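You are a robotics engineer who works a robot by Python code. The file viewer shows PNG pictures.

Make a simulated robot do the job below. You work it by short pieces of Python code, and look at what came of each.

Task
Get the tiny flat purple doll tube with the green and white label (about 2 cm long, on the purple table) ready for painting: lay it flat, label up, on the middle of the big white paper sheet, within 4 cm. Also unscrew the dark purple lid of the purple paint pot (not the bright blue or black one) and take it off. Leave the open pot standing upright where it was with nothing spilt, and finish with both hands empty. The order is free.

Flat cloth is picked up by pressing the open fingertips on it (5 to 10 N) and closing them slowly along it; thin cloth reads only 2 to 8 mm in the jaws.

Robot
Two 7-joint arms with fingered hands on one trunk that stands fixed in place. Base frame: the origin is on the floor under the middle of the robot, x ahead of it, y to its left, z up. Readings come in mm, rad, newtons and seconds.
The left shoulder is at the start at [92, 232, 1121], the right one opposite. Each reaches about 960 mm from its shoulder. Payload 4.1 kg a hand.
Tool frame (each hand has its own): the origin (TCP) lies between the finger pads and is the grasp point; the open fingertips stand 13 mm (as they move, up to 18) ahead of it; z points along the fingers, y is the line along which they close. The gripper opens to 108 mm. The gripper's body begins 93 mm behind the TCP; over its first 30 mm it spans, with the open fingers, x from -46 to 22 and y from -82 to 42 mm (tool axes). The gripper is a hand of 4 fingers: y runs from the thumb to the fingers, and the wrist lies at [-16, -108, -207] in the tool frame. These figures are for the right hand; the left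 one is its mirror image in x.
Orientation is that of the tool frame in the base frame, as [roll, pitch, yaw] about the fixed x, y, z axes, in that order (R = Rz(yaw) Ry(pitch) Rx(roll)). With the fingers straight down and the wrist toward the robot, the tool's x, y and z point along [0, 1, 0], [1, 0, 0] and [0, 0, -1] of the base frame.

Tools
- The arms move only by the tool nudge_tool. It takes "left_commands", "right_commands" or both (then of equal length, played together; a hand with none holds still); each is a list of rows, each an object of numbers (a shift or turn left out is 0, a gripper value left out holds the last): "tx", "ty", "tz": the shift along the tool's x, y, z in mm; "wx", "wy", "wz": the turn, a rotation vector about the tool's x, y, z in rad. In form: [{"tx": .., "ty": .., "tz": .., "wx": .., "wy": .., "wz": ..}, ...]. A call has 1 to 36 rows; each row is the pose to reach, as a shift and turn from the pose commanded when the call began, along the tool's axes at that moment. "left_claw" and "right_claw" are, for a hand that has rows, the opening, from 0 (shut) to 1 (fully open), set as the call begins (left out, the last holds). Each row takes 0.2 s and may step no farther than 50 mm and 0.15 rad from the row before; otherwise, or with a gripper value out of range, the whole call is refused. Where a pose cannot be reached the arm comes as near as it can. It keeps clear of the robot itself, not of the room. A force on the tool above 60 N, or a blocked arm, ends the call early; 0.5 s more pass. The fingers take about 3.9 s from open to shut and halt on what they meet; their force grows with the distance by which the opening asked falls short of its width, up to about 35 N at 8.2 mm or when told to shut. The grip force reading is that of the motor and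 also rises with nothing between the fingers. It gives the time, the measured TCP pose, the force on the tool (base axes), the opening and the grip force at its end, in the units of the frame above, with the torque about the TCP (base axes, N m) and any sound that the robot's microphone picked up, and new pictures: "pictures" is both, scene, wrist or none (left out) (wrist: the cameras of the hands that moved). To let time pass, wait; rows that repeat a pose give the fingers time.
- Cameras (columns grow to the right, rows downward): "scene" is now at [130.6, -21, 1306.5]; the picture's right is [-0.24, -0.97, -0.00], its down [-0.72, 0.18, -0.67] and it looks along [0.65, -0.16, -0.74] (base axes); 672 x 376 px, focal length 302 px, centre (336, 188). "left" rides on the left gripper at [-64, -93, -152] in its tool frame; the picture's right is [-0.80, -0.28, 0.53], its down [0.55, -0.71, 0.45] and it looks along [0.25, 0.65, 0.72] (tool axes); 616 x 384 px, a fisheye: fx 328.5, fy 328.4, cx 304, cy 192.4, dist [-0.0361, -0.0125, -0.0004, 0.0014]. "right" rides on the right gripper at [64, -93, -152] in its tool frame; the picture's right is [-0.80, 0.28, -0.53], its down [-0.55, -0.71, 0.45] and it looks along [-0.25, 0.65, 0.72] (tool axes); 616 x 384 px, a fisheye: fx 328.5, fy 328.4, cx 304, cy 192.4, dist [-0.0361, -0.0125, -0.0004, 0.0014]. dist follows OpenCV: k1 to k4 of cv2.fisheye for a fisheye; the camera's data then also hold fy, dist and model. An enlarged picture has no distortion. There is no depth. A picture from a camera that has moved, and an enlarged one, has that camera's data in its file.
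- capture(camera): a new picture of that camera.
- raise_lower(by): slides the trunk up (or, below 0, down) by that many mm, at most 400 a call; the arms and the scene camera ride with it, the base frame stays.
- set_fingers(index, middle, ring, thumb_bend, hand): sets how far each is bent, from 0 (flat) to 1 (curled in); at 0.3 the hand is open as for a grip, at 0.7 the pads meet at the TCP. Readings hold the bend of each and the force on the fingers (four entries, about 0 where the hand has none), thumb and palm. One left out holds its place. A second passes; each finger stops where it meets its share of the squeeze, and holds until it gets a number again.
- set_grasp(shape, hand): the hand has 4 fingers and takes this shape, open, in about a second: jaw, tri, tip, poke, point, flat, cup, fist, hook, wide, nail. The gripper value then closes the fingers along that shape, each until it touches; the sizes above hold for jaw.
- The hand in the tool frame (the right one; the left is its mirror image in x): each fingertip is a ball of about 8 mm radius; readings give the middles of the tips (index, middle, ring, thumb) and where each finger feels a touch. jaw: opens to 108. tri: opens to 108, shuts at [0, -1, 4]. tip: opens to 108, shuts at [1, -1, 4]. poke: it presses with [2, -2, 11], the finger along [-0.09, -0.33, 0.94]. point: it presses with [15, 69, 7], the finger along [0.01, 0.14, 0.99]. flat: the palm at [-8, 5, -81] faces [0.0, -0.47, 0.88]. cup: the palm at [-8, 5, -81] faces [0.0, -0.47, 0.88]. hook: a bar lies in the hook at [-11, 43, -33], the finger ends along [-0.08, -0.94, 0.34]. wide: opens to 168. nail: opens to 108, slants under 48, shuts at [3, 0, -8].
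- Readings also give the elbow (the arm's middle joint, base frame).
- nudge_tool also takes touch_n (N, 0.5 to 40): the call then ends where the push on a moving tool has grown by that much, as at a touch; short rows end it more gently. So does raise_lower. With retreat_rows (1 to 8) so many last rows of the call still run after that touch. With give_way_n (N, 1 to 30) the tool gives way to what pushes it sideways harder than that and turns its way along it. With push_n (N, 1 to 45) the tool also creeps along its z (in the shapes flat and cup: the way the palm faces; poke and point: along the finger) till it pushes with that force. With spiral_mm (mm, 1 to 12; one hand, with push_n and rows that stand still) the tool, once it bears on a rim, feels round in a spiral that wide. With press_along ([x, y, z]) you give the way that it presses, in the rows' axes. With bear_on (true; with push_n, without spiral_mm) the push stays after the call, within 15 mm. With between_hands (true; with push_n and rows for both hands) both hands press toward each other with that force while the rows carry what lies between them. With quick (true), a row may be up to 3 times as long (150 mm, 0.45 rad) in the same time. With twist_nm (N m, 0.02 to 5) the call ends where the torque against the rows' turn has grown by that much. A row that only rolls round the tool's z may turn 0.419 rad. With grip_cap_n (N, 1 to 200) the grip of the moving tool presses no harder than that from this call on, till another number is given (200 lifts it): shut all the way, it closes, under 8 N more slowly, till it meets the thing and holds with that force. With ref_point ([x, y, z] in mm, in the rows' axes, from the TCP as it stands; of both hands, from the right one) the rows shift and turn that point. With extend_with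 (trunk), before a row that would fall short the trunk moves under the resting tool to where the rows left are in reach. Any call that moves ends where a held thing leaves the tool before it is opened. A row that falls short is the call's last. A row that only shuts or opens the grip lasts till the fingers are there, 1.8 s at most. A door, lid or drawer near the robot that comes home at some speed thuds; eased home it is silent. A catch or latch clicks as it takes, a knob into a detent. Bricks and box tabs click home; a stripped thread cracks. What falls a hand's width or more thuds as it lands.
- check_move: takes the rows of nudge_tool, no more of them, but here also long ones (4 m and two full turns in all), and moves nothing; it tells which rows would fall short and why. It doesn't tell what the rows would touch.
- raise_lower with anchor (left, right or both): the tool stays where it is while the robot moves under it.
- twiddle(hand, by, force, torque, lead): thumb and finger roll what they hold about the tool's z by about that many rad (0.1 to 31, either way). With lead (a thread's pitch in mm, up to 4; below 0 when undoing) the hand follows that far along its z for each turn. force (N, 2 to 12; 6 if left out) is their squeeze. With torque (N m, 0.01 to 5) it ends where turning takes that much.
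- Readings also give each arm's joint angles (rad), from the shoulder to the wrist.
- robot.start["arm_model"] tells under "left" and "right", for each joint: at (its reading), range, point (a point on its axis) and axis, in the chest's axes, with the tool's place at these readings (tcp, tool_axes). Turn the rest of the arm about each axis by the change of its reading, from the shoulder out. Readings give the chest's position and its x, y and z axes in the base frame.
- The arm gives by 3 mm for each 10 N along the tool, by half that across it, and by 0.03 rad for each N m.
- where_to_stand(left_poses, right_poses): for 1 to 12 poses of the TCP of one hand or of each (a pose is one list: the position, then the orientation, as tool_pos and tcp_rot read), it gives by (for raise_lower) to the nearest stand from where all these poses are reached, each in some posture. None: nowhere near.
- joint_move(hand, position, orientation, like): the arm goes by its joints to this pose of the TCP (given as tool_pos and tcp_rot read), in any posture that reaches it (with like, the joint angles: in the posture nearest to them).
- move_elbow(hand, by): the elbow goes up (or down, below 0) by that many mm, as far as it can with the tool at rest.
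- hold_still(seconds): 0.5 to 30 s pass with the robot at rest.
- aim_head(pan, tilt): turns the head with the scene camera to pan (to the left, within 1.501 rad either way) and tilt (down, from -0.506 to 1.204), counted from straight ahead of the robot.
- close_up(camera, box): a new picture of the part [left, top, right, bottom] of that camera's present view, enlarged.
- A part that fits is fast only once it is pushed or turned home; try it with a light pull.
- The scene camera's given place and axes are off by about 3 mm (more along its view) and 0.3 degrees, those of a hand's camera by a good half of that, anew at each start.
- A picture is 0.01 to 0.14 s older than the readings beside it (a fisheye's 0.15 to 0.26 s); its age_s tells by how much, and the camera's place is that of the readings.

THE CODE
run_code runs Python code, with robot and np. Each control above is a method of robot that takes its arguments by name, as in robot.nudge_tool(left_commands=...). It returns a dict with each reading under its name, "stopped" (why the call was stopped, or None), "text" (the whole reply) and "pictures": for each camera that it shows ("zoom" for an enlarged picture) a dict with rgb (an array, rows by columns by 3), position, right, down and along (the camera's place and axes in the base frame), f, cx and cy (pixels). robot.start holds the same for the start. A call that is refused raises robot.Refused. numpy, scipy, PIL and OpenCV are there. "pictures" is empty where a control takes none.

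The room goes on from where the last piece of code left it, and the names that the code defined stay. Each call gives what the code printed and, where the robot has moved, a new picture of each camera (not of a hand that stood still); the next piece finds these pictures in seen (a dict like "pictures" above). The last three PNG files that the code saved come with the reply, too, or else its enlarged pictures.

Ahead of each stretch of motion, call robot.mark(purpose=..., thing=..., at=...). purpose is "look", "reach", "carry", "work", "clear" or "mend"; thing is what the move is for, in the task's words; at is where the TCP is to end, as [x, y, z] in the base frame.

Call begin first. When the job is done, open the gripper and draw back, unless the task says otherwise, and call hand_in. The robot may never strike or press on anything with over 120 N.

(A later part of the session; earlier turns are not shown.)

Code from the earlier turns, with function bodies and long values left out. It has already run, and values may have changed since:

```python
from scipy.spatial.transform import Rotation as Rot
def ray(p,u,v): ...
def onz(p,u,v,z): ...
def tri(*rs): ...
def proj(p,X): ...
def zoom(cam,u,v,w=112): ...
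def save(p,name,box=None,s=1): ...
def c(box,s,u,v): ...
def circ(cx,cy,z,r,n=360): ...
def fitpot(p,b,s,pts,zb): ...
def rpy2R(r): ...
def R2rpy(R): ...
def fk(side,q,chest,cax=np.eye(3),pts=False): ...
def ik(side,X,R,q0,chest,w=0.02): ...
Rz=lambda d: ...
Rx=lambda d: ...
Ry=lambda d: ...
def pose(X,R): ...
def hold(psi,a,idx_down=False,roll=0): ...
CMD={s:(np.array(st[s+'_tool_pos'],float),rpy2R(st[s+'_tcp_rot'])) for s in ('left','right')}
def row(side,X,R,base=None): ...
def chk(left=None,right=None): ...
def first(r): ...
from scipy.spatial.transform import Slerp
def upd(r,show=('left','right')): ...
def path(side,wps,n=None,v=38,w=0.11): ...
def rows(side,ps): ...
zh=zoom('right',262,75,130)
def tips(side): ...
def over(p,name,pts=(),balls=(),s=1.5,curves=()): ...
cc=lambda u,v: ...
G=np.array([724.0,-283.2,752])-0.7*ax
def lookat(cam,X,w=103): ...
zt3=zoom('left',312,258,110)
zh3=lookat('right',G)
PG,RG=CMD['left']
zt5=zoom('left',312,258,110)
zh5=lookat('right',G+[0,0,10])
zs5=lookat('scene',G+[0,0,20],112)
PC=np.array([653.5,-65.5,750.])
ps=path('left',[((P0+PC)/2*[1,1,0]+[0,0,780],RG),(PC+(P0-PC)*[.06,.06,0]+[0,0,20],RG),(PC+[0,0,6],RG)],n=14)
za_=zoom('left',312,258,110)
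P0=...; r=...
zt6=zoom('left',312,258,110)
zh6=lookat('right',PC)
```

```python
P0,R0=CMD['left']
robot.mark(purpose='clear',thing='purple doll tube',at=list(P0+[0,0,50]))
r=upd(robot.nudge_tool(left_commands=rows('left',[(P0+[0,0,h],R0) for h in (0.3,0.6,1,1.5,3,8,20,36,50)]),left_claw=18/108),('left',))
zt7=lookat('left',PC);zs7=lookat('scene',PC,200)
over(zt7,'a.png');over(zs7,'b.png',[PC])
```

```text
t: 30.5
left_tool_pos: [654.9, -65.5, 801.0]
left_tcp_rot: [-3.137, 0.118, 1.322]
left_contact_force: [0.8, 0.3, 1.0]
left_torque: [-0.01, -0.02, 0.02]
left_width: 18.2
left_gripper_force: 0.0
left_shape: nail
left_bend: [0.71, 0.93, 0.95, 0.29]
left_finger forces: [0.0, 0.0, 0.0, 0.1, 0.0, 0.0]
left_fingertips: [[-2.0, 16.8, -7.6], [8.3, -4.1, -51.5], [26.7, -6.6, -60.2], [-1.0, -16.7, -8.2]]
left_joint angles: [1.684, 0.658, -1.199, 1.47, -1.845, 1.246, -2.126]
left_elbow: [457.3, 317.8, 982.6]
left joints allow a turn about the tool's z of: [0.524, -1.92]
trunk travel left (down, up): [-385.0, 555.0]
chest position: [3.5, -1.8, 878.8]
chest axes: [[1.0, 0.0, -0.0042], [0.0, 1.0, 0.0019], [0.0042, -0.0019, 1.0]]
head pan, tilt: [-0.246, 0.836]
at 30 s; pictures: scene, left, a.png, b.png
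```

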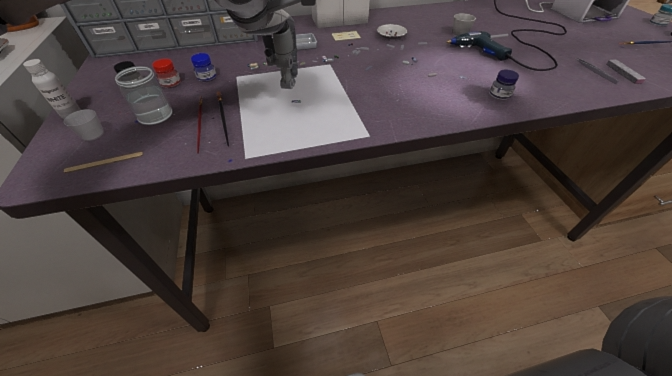

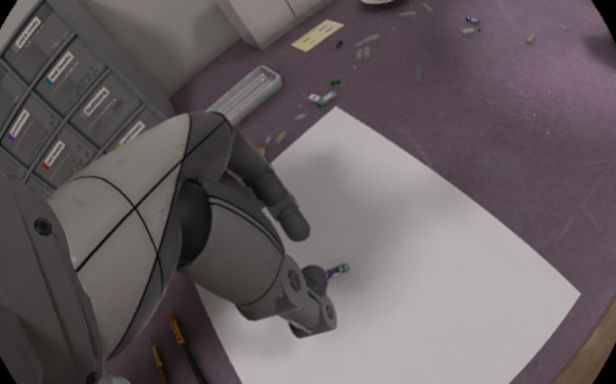

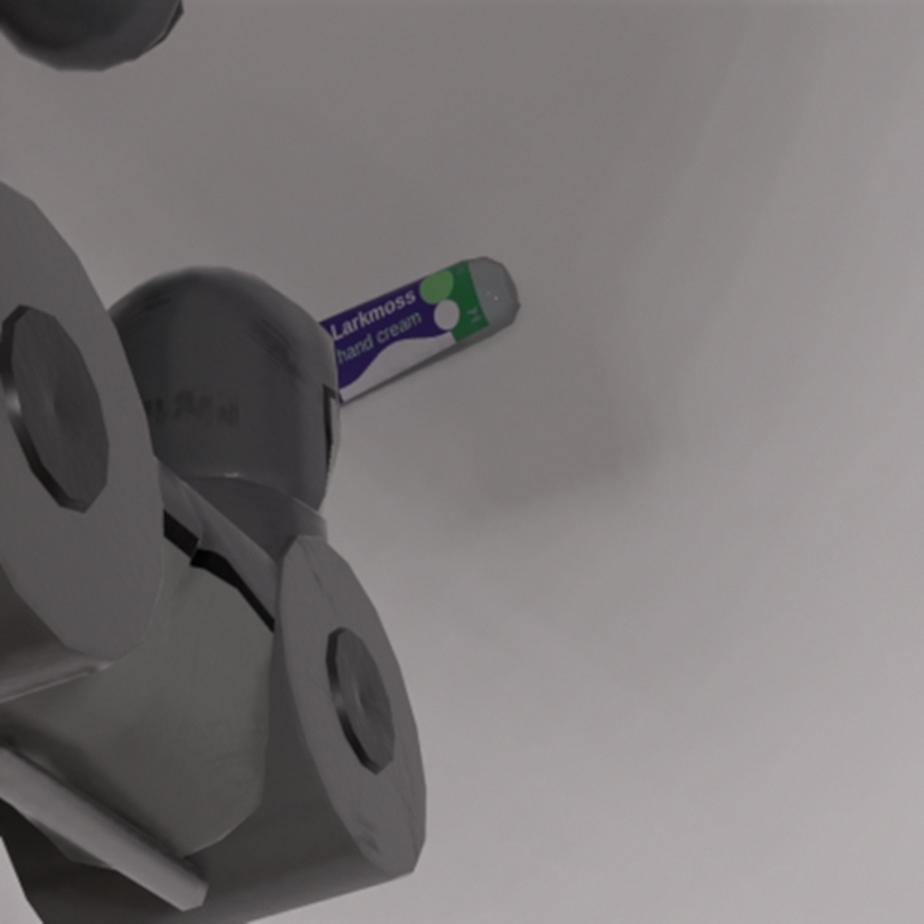

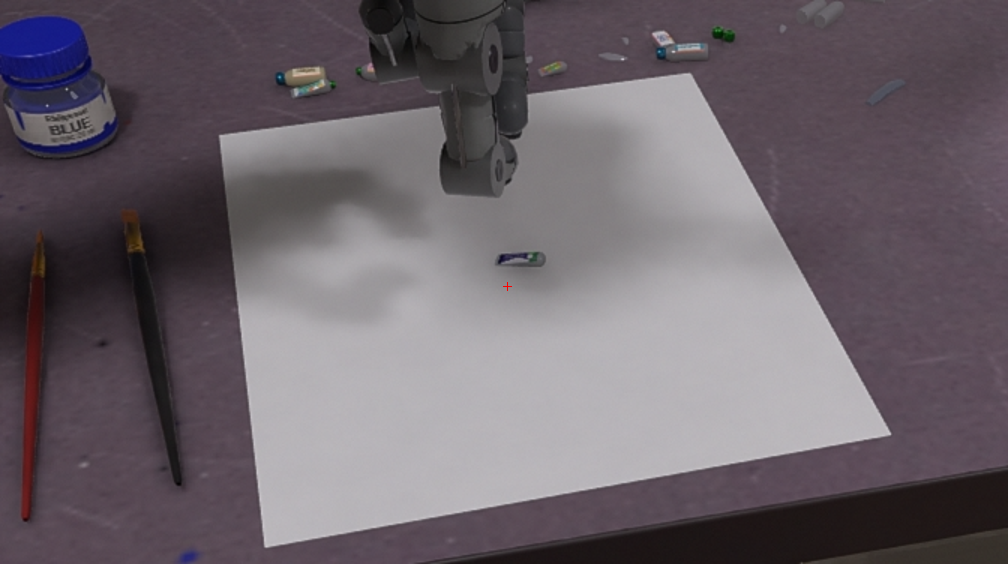

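```python
C4=np.array([onz(zs7,*cc(*q),750) for q in ((219,135),(691,73),(891,434),(265,547))]);Tq=onz(zs7,*cc(520,260),753)
print(C4,C4.mean(0),Tq,'off',np.linalg.norm((Tq-C4.mean(0))[:2]))
Ph=np.array([687.8+2,-230.6,822.2]);Rh=rpy2R([3.138,0.002,1.166])
for nm,q,x in (('mDIP',(526,511),2),('mPIP',(652,578),4),('rPIP',(640,482),24),('iPIP',(716,634),-14),('iDIP',(608,674),-11),('iMCP',(768,440),-12),('tIP',(281,492),-11),('tMCP',(366,379),-15),('mtip',(526,400),9),('itip',(525,641),-2)):
    o_,d_=ray(zh,*cc(*q));o_=Rh.T@(o_-Ph);d_=Rh.T@d_;print(nm,o_+d_*(x-o_[0])/d_[0])
POT=np.array([590.5,-480.2,750.])
zs8=lookat('scene',POT+[0,0,20],112);zr8=lookat('right',POT+[0,0,25])
cv=lambda P:[circ(P[0],P[1],794,19),circ(P[0],P[1],784.5,19.3),circ(P[0],P[1],774,22.3),circ(P[0],P[1],752,22.3)]
over(zs8,'a.png',s=2);over(zr8,'b.png',curves=cv(POT))
```

```text
[[ 803.618   41.112  750.   ]
 [ 809.227 -176.228  750.   ]
 [ 529.285 -182.412  750.   ]
 [ 523.4     34.333  750.   ]] [666.382 -70.799 750.   ] [666.254 -72.632 753.   ] off 1.8376594612164419
mDIP [  2.      4.332 -34.85 ]
mPIP [  4.     34.654 -33.497]
rPIP [ 24.     26.783 -39.414]
iPIP [-14.     46.89  -41.465]
iDIP [-11.     34.04  -17.415]
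iMCP [-12.     32.783 -84.386]
tIP [-11.    -41.251 -21.026]
tMCP [-15.    -37.067 -55.817]
mtip [  9.     -5.421 -52.932]
itip [-2.    17.714 -8.234]
at 30 s; pictures: a.png, b.png
```

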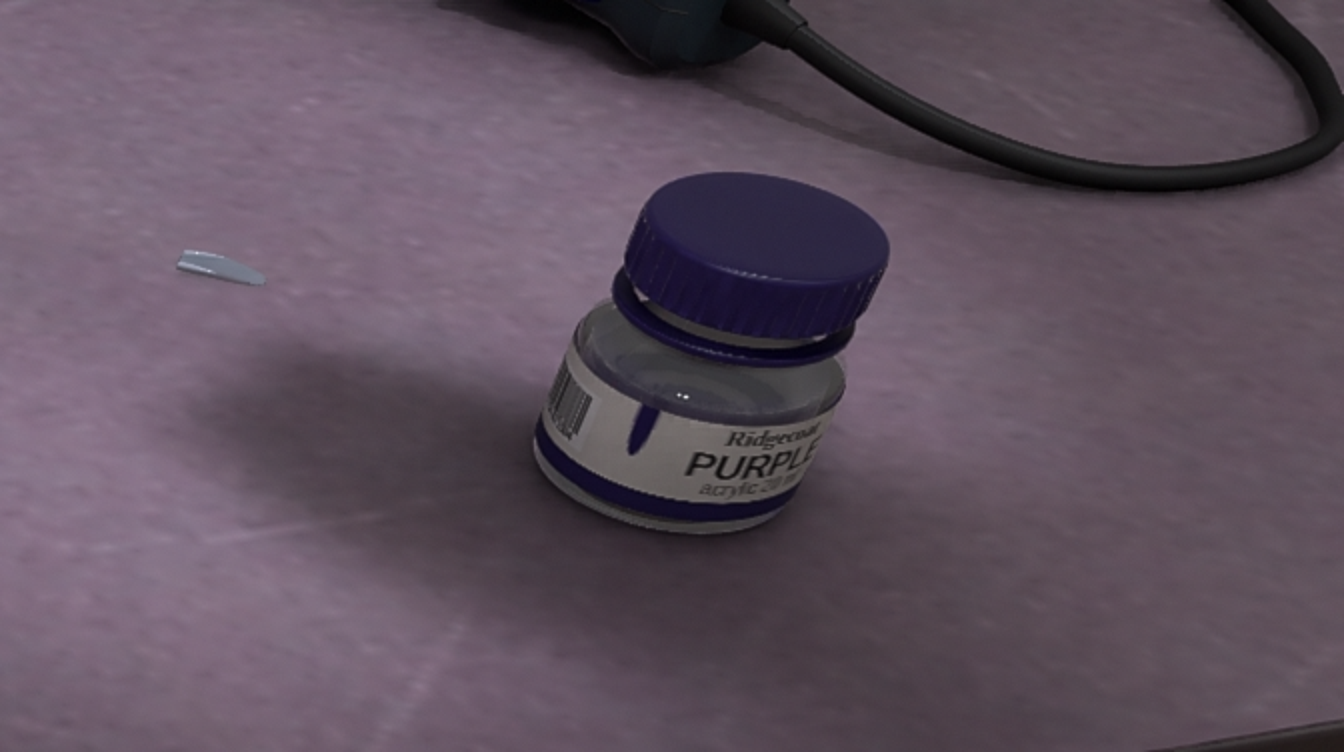

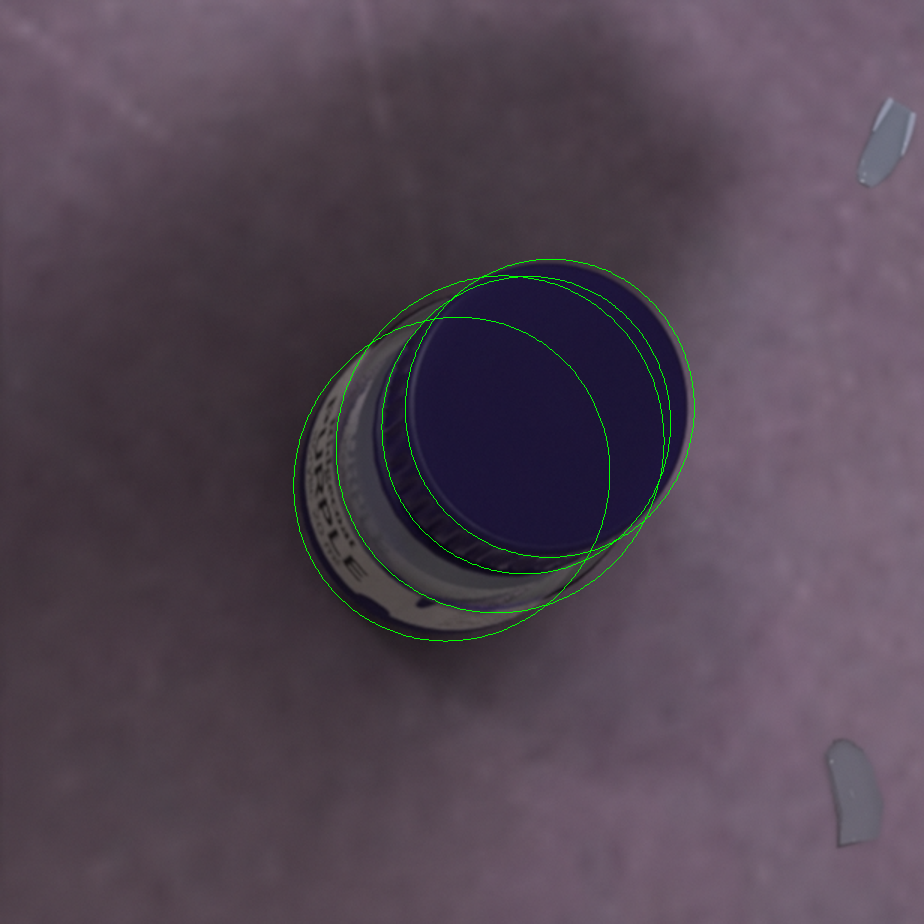

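```python
S2={'top':[(740,172),(888,245),(800,280),(700,265),(640,215),(670,180),(830,192)],'lidbot':[(625,268),(660,305),(720,330),(790,339),(850,325)],'ring':[(612,290),(650,338),(720,362),(790,366),(840,350)],'labtop':[(572,350),(600,382),(660,408),(740,422),(815,417)],'labbot':[(535,445),(570,485),(630,510),(700,521),(770,512)]}
print(fitpot(zs8,(0,0),2,S2,754))
H=hold(-100,35)
PH=POT+[0,0,14]-H@np.array([0.5,0,4.])
Ppre=PH-Rz(-100)@np.array([62,0,0.])+[0,0,26]
P0,R0=CMD['left']
Rmid=Slerp([0,1],Rot.from_matrix([R0,H]))(0.6).as_matrix()
wps=[((P0+Ppre)/2+[0,0,35],Rmid),(Ppre,H)]
print(PH,Ppre,first(chk(left=path('left',wps,n=16)+[(PH,H)])))
robot.mark(purpose='reach',thing='purple paint pot',at=list(PH))
r=robot.set_grasp(shape='tip',hand='left');upd(r,())
ps=path('left',wps,n=16)
r=upd(robot.nudge_tool(left_commands=rows('left',ps),left_claw=68/108,grip_cap_n=200),('left',))
zs9=lookat('scene',Ppre+[0,20,20],200);zr9=lookat('right',Ppre+[0,10,10],200)
over(zs9,'a.png',balls=tips('left'),s=2);over(zr9,'b.png',balls=tips('left'))
```

```text
(array([ 593.777, -486.665,   19.261,   22.117,   18.57 ,  795.122,  786.008,  780.388,  772.096]), np.float64(0.47712250865730055))
[ 591.019 -477.256  766.704] [ 601.785 -416.198  792.704] every row is in reach
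t: 31.4
trunk travel left (down, up): [-385.0, 555.0]
chest position: [3.5, -1.8, 878.9]
chest axes: [[1.0, 0.0, -0.0042], [0.0, 1.0, 0.002], [0.0042, -0.002, 1.0]]
head pan, tilt: [-0.246, 0.836]
t: 35.2
left_tool_pos: [603.1, -416.5, 794.5]
left_tcp_rot: [3.137, 0.96, 1.389]
left_contact_force: [0.1, 0.3, 0.2]
left_torque: [-0.06, 0.01, 0.0]
left_width: 71.4
left_gripper_force: 0.1
left_shape: tip
left_bend: [0.45, 0.93, 0.95, 0.43]
left_finger forces: [0.1, 0.0, 0.0, 0.0, 0.0, 0.1]
left_fingertips: [[0.2, 41.4, 5.4], [8.3, -4.1, -51.5], [25.8, -6.7, -59.8], [4.0, -41.8, 3.4]]
left_joint angles: [1.574, 0.033, -1.051, 1.04, -2.14, 0.679, -1.543]
left_elbow: [451.4, 107.0, 882.2]
left joints allow a turn about the tool's z of: [0.349, -0.698]
trunk travel left (down, up): [-385.0, 555.0]
chest position: [4.3, -2.9, 879.5]
chest axes: [[1.0, 0.0, -0.0042], [0.0, 1.0, 0.0029], [0.0042, -0.0029, 1.0]]
head pan, tilt: [-0.246, 0.836]
at 35 s; pictures: scene, left, a.png, b.png
```

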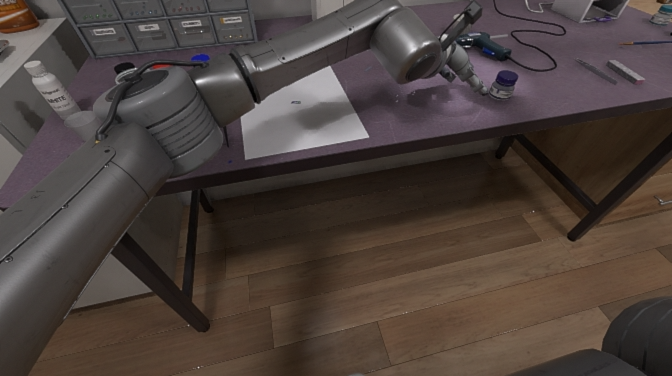

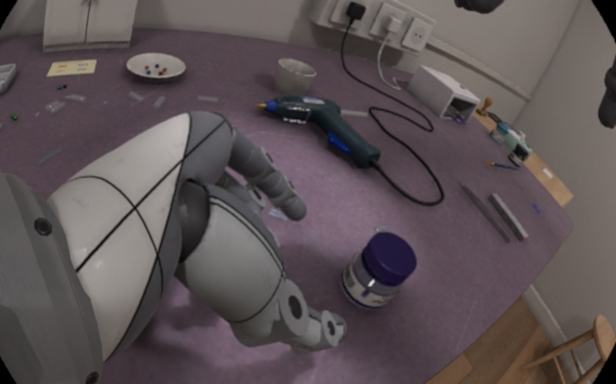

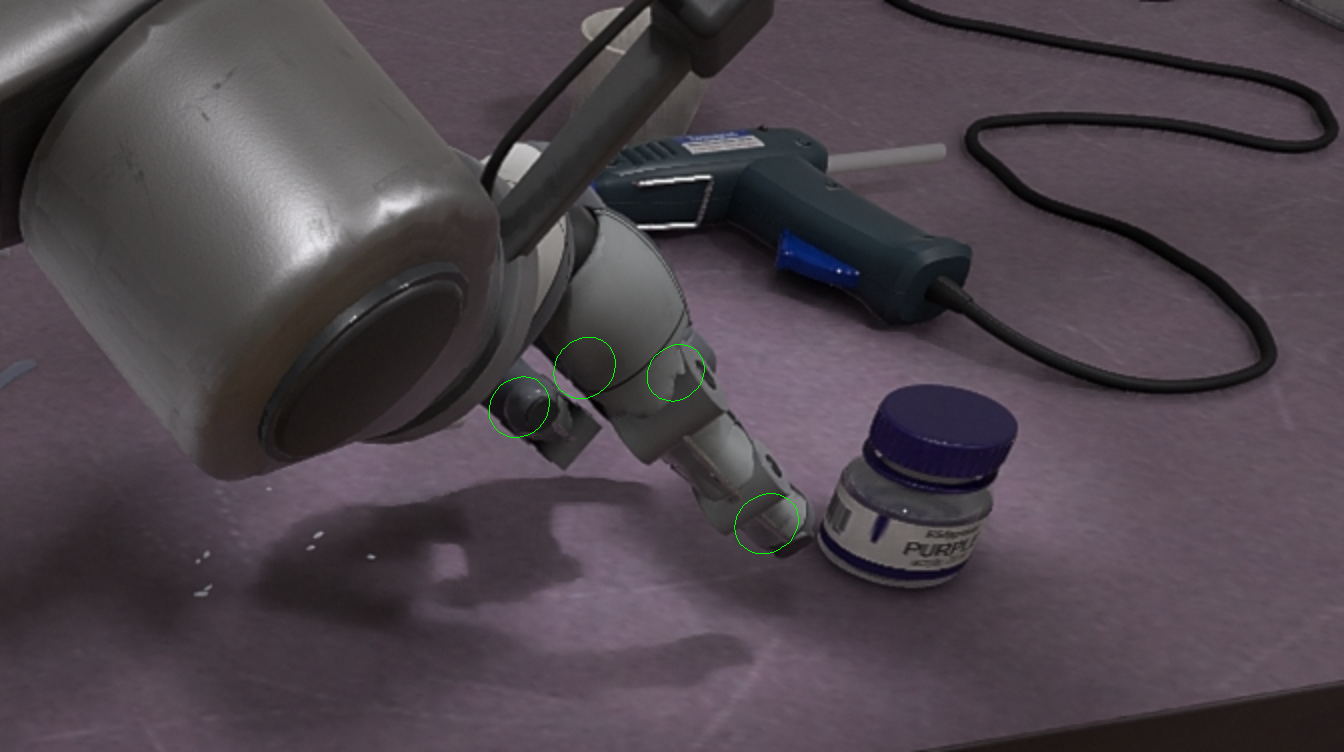

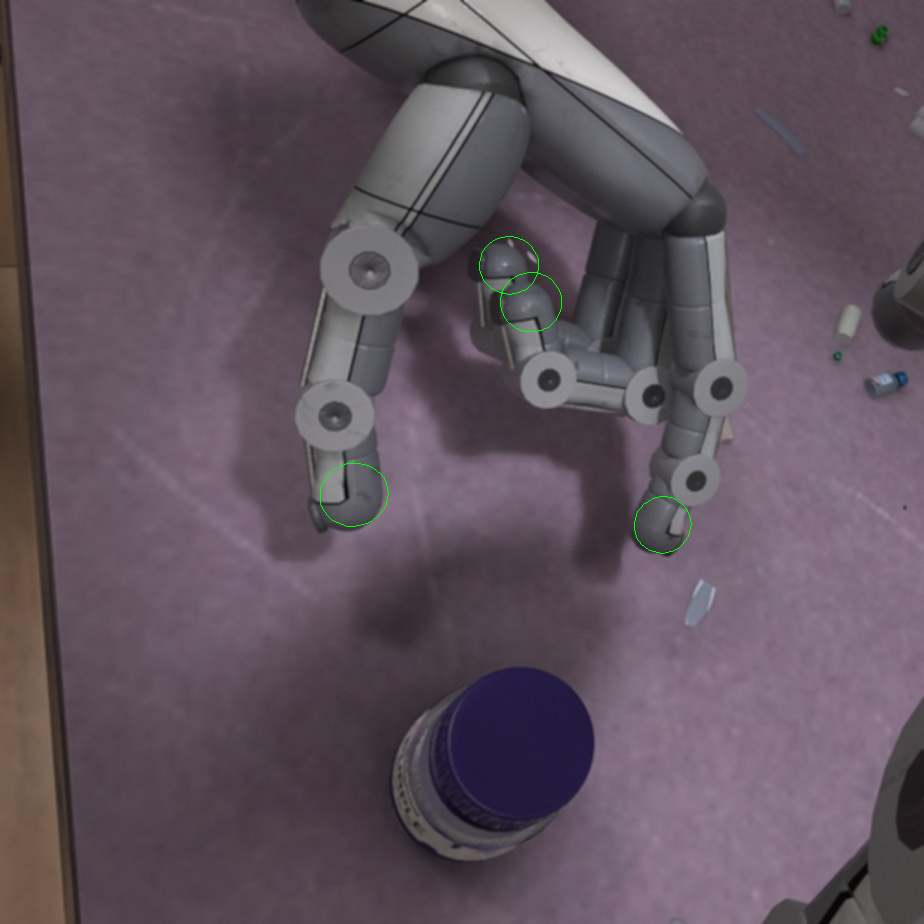

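```python
zl9=lookat('left',POT+[0,0,22],110)
cv=lambda P:[circ(P[0],P[1],794,18.3),circ(P[0],P[1],785,19),circ(P[0],P[1],772,22),circ(P[0],P[1],754,22)]
over(zl9,'a.png',curves=cv(POT))
Pm,Rm=CMD['left']
print(Pm,np.array(zl9['position'])-Rm@np.array([-64,-93,-152.]))
Pm=np.array(zl9['position'])-Rm@np.array([-64,-93,-152.])
for nm,q,x in (('mDIP',(549,379),1),('mPIP',(653,396),3),('iPIP',(721,388),-14),('iDIP',(696,481),-10),('iMCP',(697,208),-12),('tIP',(335,416),-9),('tMCP',(369,269),-15),('ttip',(348,495),4),('itip',(662,527),0),('tCMC',(475,90),-8)):
    o_,d_=ray(zr9,*cc(*q));o_=Rm.T@(o_-Pm);d_=Rm.T@d_;print(nm,o_+d_*(x-o_[0])/d_[0])
o_,d_=ray(zs9,(565-9)/2,(470-2)/2);o2=Rm.T@(o_-Pm);d2=Rm.T@d_;k=(0-o2[1])/d2[1];print('ring DIP corner',o2+d2*k,o_+d_*k)
print(tips('left'))
```

```text
[ 603.1 -416.5  794.5] [ 601.44  -415.959  794.843]
mDIP [  1.      3.546 -31.798]
mPIP [  3.     34.555 -30.319]
iPIP [-14.     46.863 -36.754]
iDIP [-10.     46.165  -9.533]
iMCP [-12.     31.535 -84.095]
tIP [ -9.    -49.866 -17.858]
tMCP [-15.    -48.682 -54.366]
ttip [  4.    -41.583   3.983]
itip [-0.    42.859  6.369]
tCMC [  -8.     -29.839 -101.629]
ring DIP corner [ 33.363   0.    -31.272] [ 609.39  -371.919  785.447]
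[[ 643.091 -428.074  791.348]
 [ 607.32  -369.557  817.226]
 [ 607.768 -352.531  807.643]
 [ 561.887 -409.583  789.163]]
at 35 s; pictures: a.png
```

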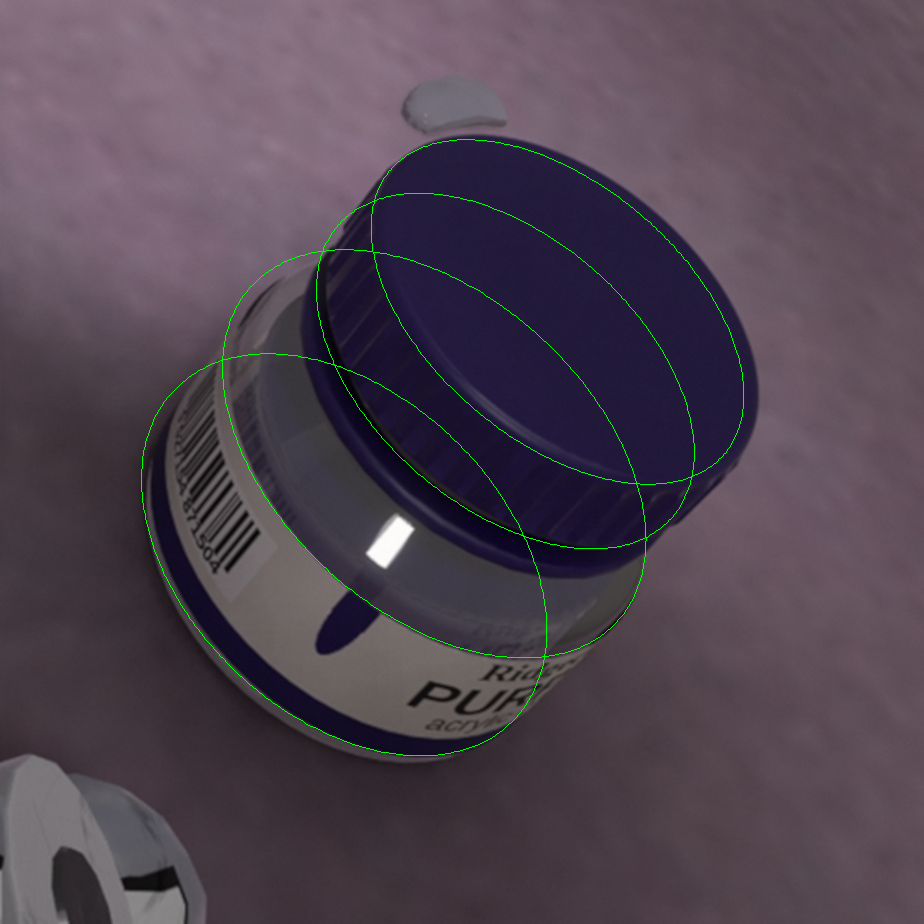

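```python
CAMO={'left':np.array([-64,-93,-152.]),'right':np.array([64,-93,-152.])}
def camfix(side):
    p=robot.capture(camera=side)['pictures'][side];P,R=CMD[side]
    Pc=np.array(p['position'])-R@CAMO[side];CMD[side]=(Pc,R);return Pc
POT=np.array([590.3,-480.4,750.])
camfix('left')
H=hold(-100,34.5)
PH=POT+[0,0,14.5]-H@np.array([1.2,0,4.5])
ps=path('left',[(PH-Rz(-100)@np.array([16,0,0.])+[0,0,4],H),(PH,H)],n=8)
print(PH,first(chk(left=ps)))
robot.mark(purpose='reach',thing='purple paint pot',at=list(PH))
r=upd(robot.nudge_tool(left_commands=rows('left',ps),left_claw=58/108),('left',))
print(camfix('left'),tips('left'))
zs9=lookat('scene',POT+[0,20,20],140);zr9=lookat('right',POT+[0,20,20],150);zl9=lookat('left',POT+[0,0,20],170)
over(zs9,'a.png',s=2);over(zr9,'b.png',balls=tips('left')[[0,3]],curves=[circ(POT[0],POT[1],764,22)]);over(zl9,'c.png',curves=cv(POT))
```

```text
[ 590.826 -477.417  768.038] every row is in reach
t: 37.2
left_tool_pos: [590.7, -478.1, 766.6]
left_tcp_rot: [3.14, 0.969, 1.396]
left_contact_force: [0.7, 0.0, 1.2]
left_torque: [0.01, -0.01, 0.01]
left_width: 59.8
left_gripper_force: 0.0
left_shape: tip
left_bend: [0.48, 0.93, 0.95, 0.48]
left_finger forces: [0.0, 0.1, 0.0, 0.0, 0.0, 0.0]
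left_fingertips: [[0.6, 36.2, 4.9], [8.3, -4.1, -51.5], [27.0, -6.7, -59.0], [4.1, -37.1, 3.3]]
left_joint angles: [1.7, -0.124, -1.236, 0.778, -1.991, 0.51, -1.504]
left_elbow: [423.8, 40.9, 895.9]
left joints allow a turn about the tool's z of: [0.349, 0.0]
trunk travel left (down, up): [-385.0, 555.0]
chest position: [3.6, -3.4, 878.4]
chest axes: [[1.0, 0.0001, -0.0039], [0.0, 1.0, 0.0033], [0.0039, -0.0033, 1.0]]
head pan, tilt: [-0.246, 0.836]
[ 590.553 -477.903  768.077] [[ 625.721 -487.993  763.364]
 [ 594.781 -430.945  788.91 ]
 [ 595.124 -413.981  777.739]
 [ 554.093 -472.09   761.319]]
at 37 s; pictures: scene, left, a.png, b.png, c.png
```

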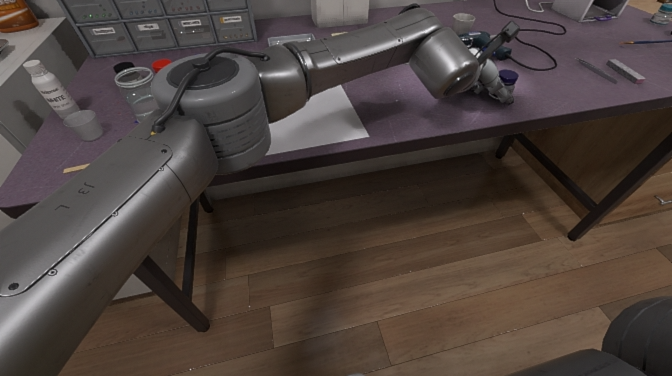

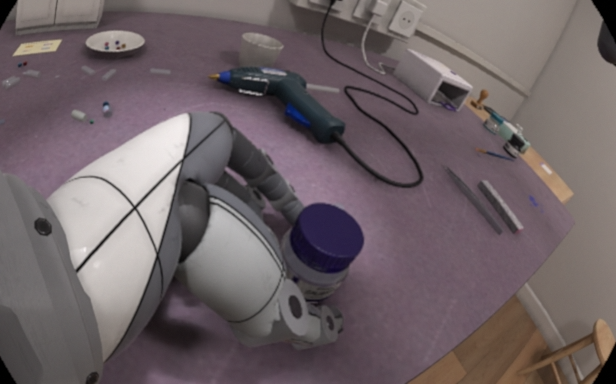

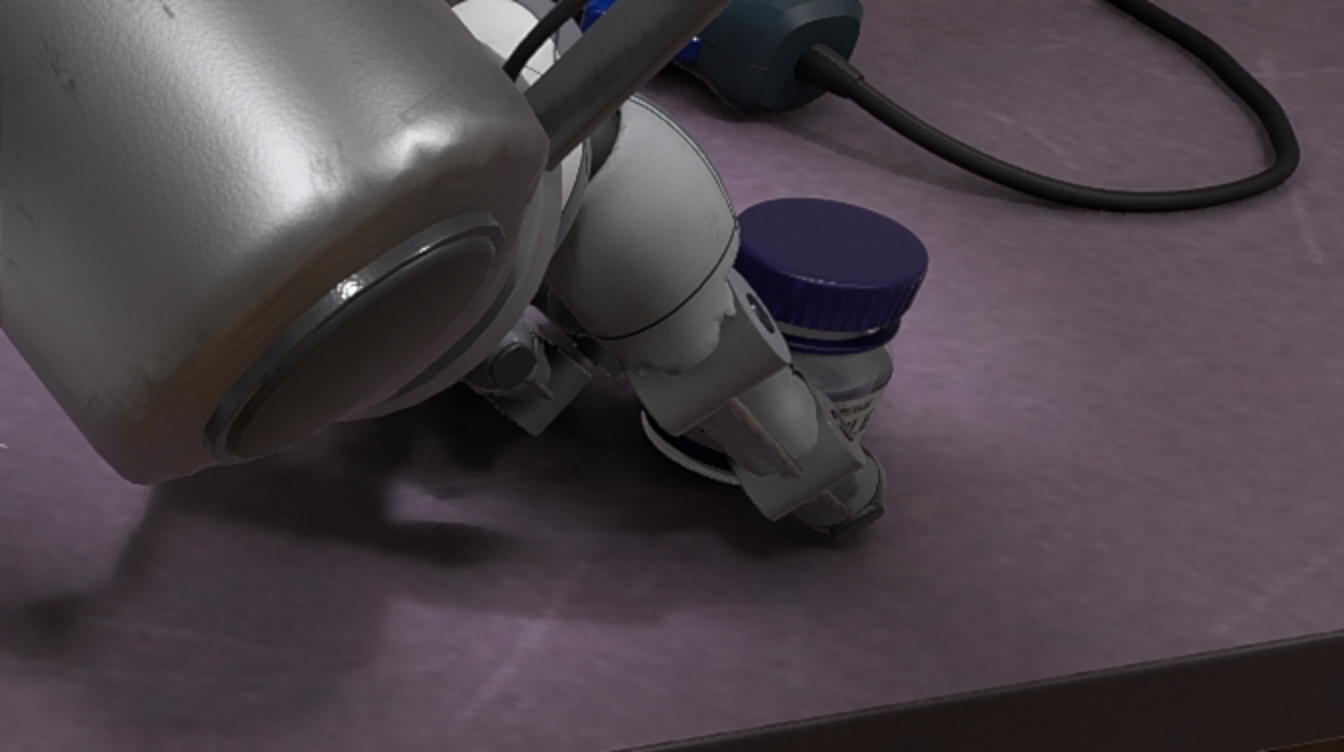

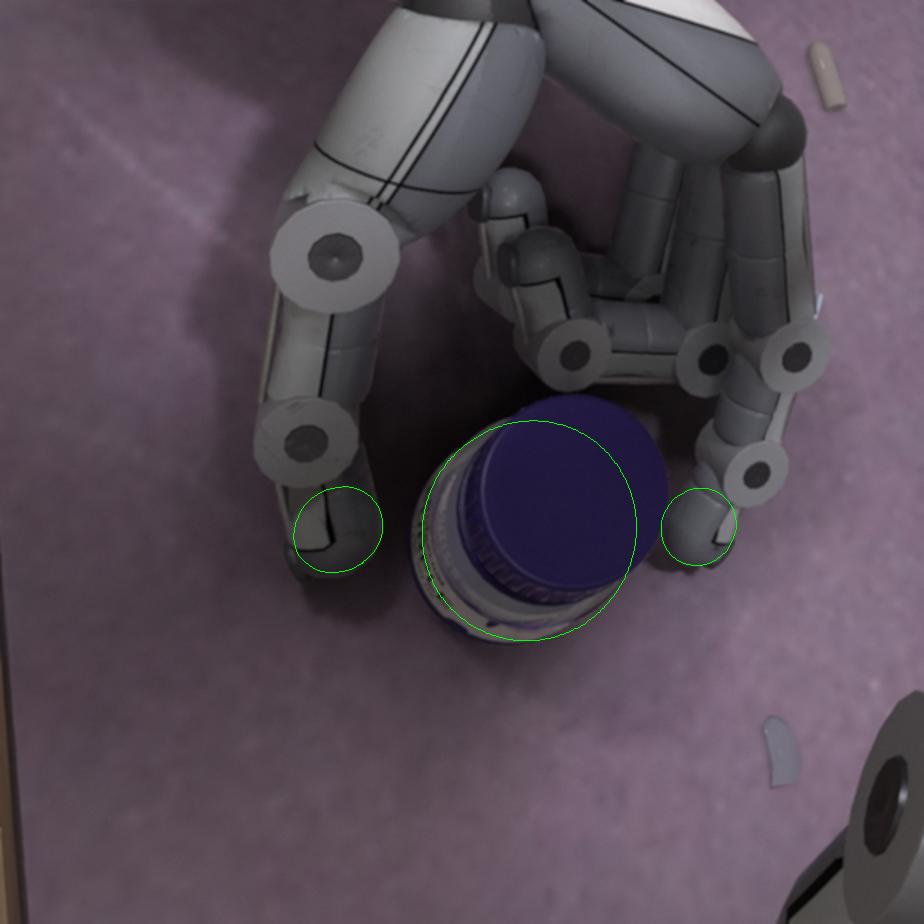

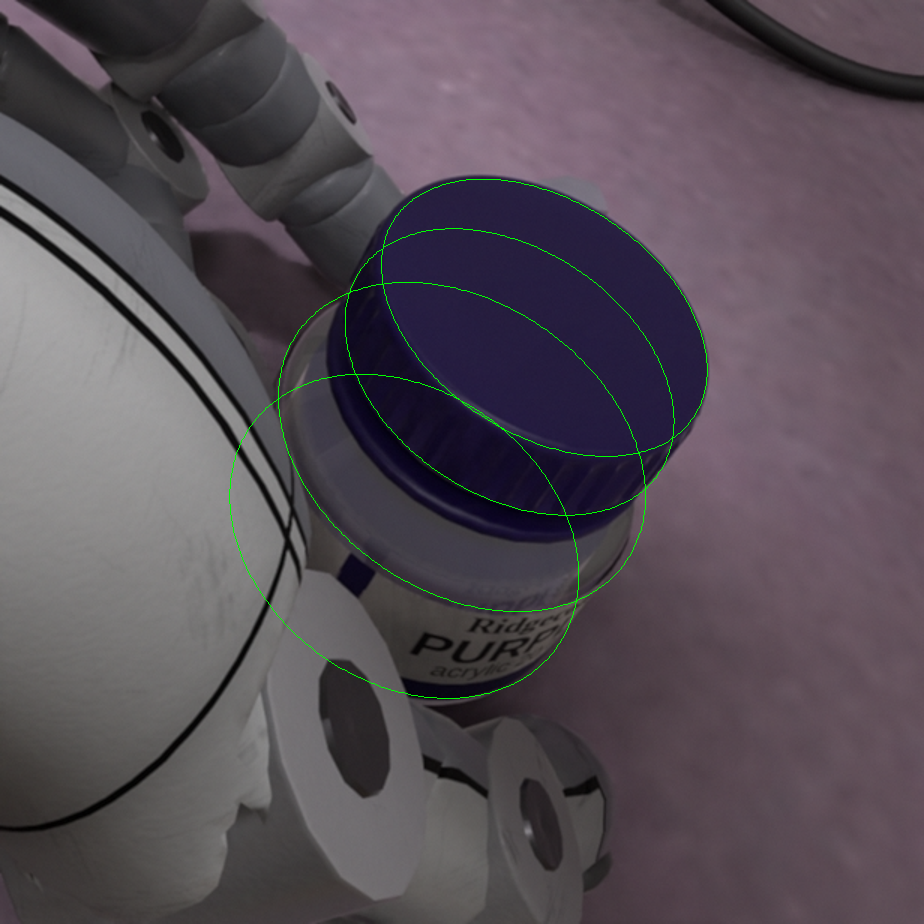

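```python
robot.mark(purpose='reach',thing='purple paint pot',at=list(PH))
r=upd(robot.nudge_tool(left_commands=[dict()],left_claw=0,grip_cap_n=200),('left',))
print(camfix('left'),tips('left'))
zs9=lookat('scene',POT+[0,20,20],140);zr9=lookat('right',POT+[0,20,20],150);zl9=lookat('left',POT+[0,0,20],170)
over(zs9,'a.png',s=2);over(zr9,'b.png',balls=tips('left')[[0,3]],curves=[circ(POT[0],POT[1],764,22)]);over(zl9,'c.png',curves=cv(POT))
Pm,Rm=CMD['left']
```

```text
t: 39.8
left_tool_pos: [590.7, -478.1, 767.0]
left_tcp_rot: [3.14, 0.969, 1.398]
left_contact_force: [-0.6, 0.8, 0.2]
left_mean force: [-0.09, 0.09, 0.13]
left_torque: [0.0, -0.03, 0.02]
left_width: 30.8
left_gripper_force: 35.0
left_shape: tip
left_bend: [0.57, 1.0, 1.0, 0.55]
left_finger forces: [30.2, 0.0, 0.0, 0.1, 30.2, 0.0]
left_fingertips: [[-0.7, 24.1, 3.2], [8.8, -3.3, -63.3], [27.1, -5.5, -71.0], [2.2, -24.5, 1.3]]
left_touch: [[0.1, 21.0, 4.4], -, -, [1.0, -19.8, 2.7]]
left_joint angles: [1.702, -0.122, -1.234, 0.78, -1.993, 0.511, -1.503]
left_elbow: [427.2, 41.1, 899.7]
left joints allow a turn about the tool's z of: [0.349, 0.0]
trunk travel left (down, up): [-385.0, 555.0]
chest position: [3.7, -3.5, 878.3]
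chest axes: [[1.0, 0.0, -0.0041], [0.0, 1.0, 0.0034], [0.0041, -0.0034, 1.0]]
head pan, tilt: [-0.246, 0.836]
[ 590.661 -477.85   768.477] [[ 613.93  -485.202  765.787]
 [ 597.177 -421.21   795.579]
 [ 597.87  -404.373  784.851]
 [ 566.591 -473.748  764.428]]
at 40 s; pictures: scene, left, a.png, b.png, c.png
```

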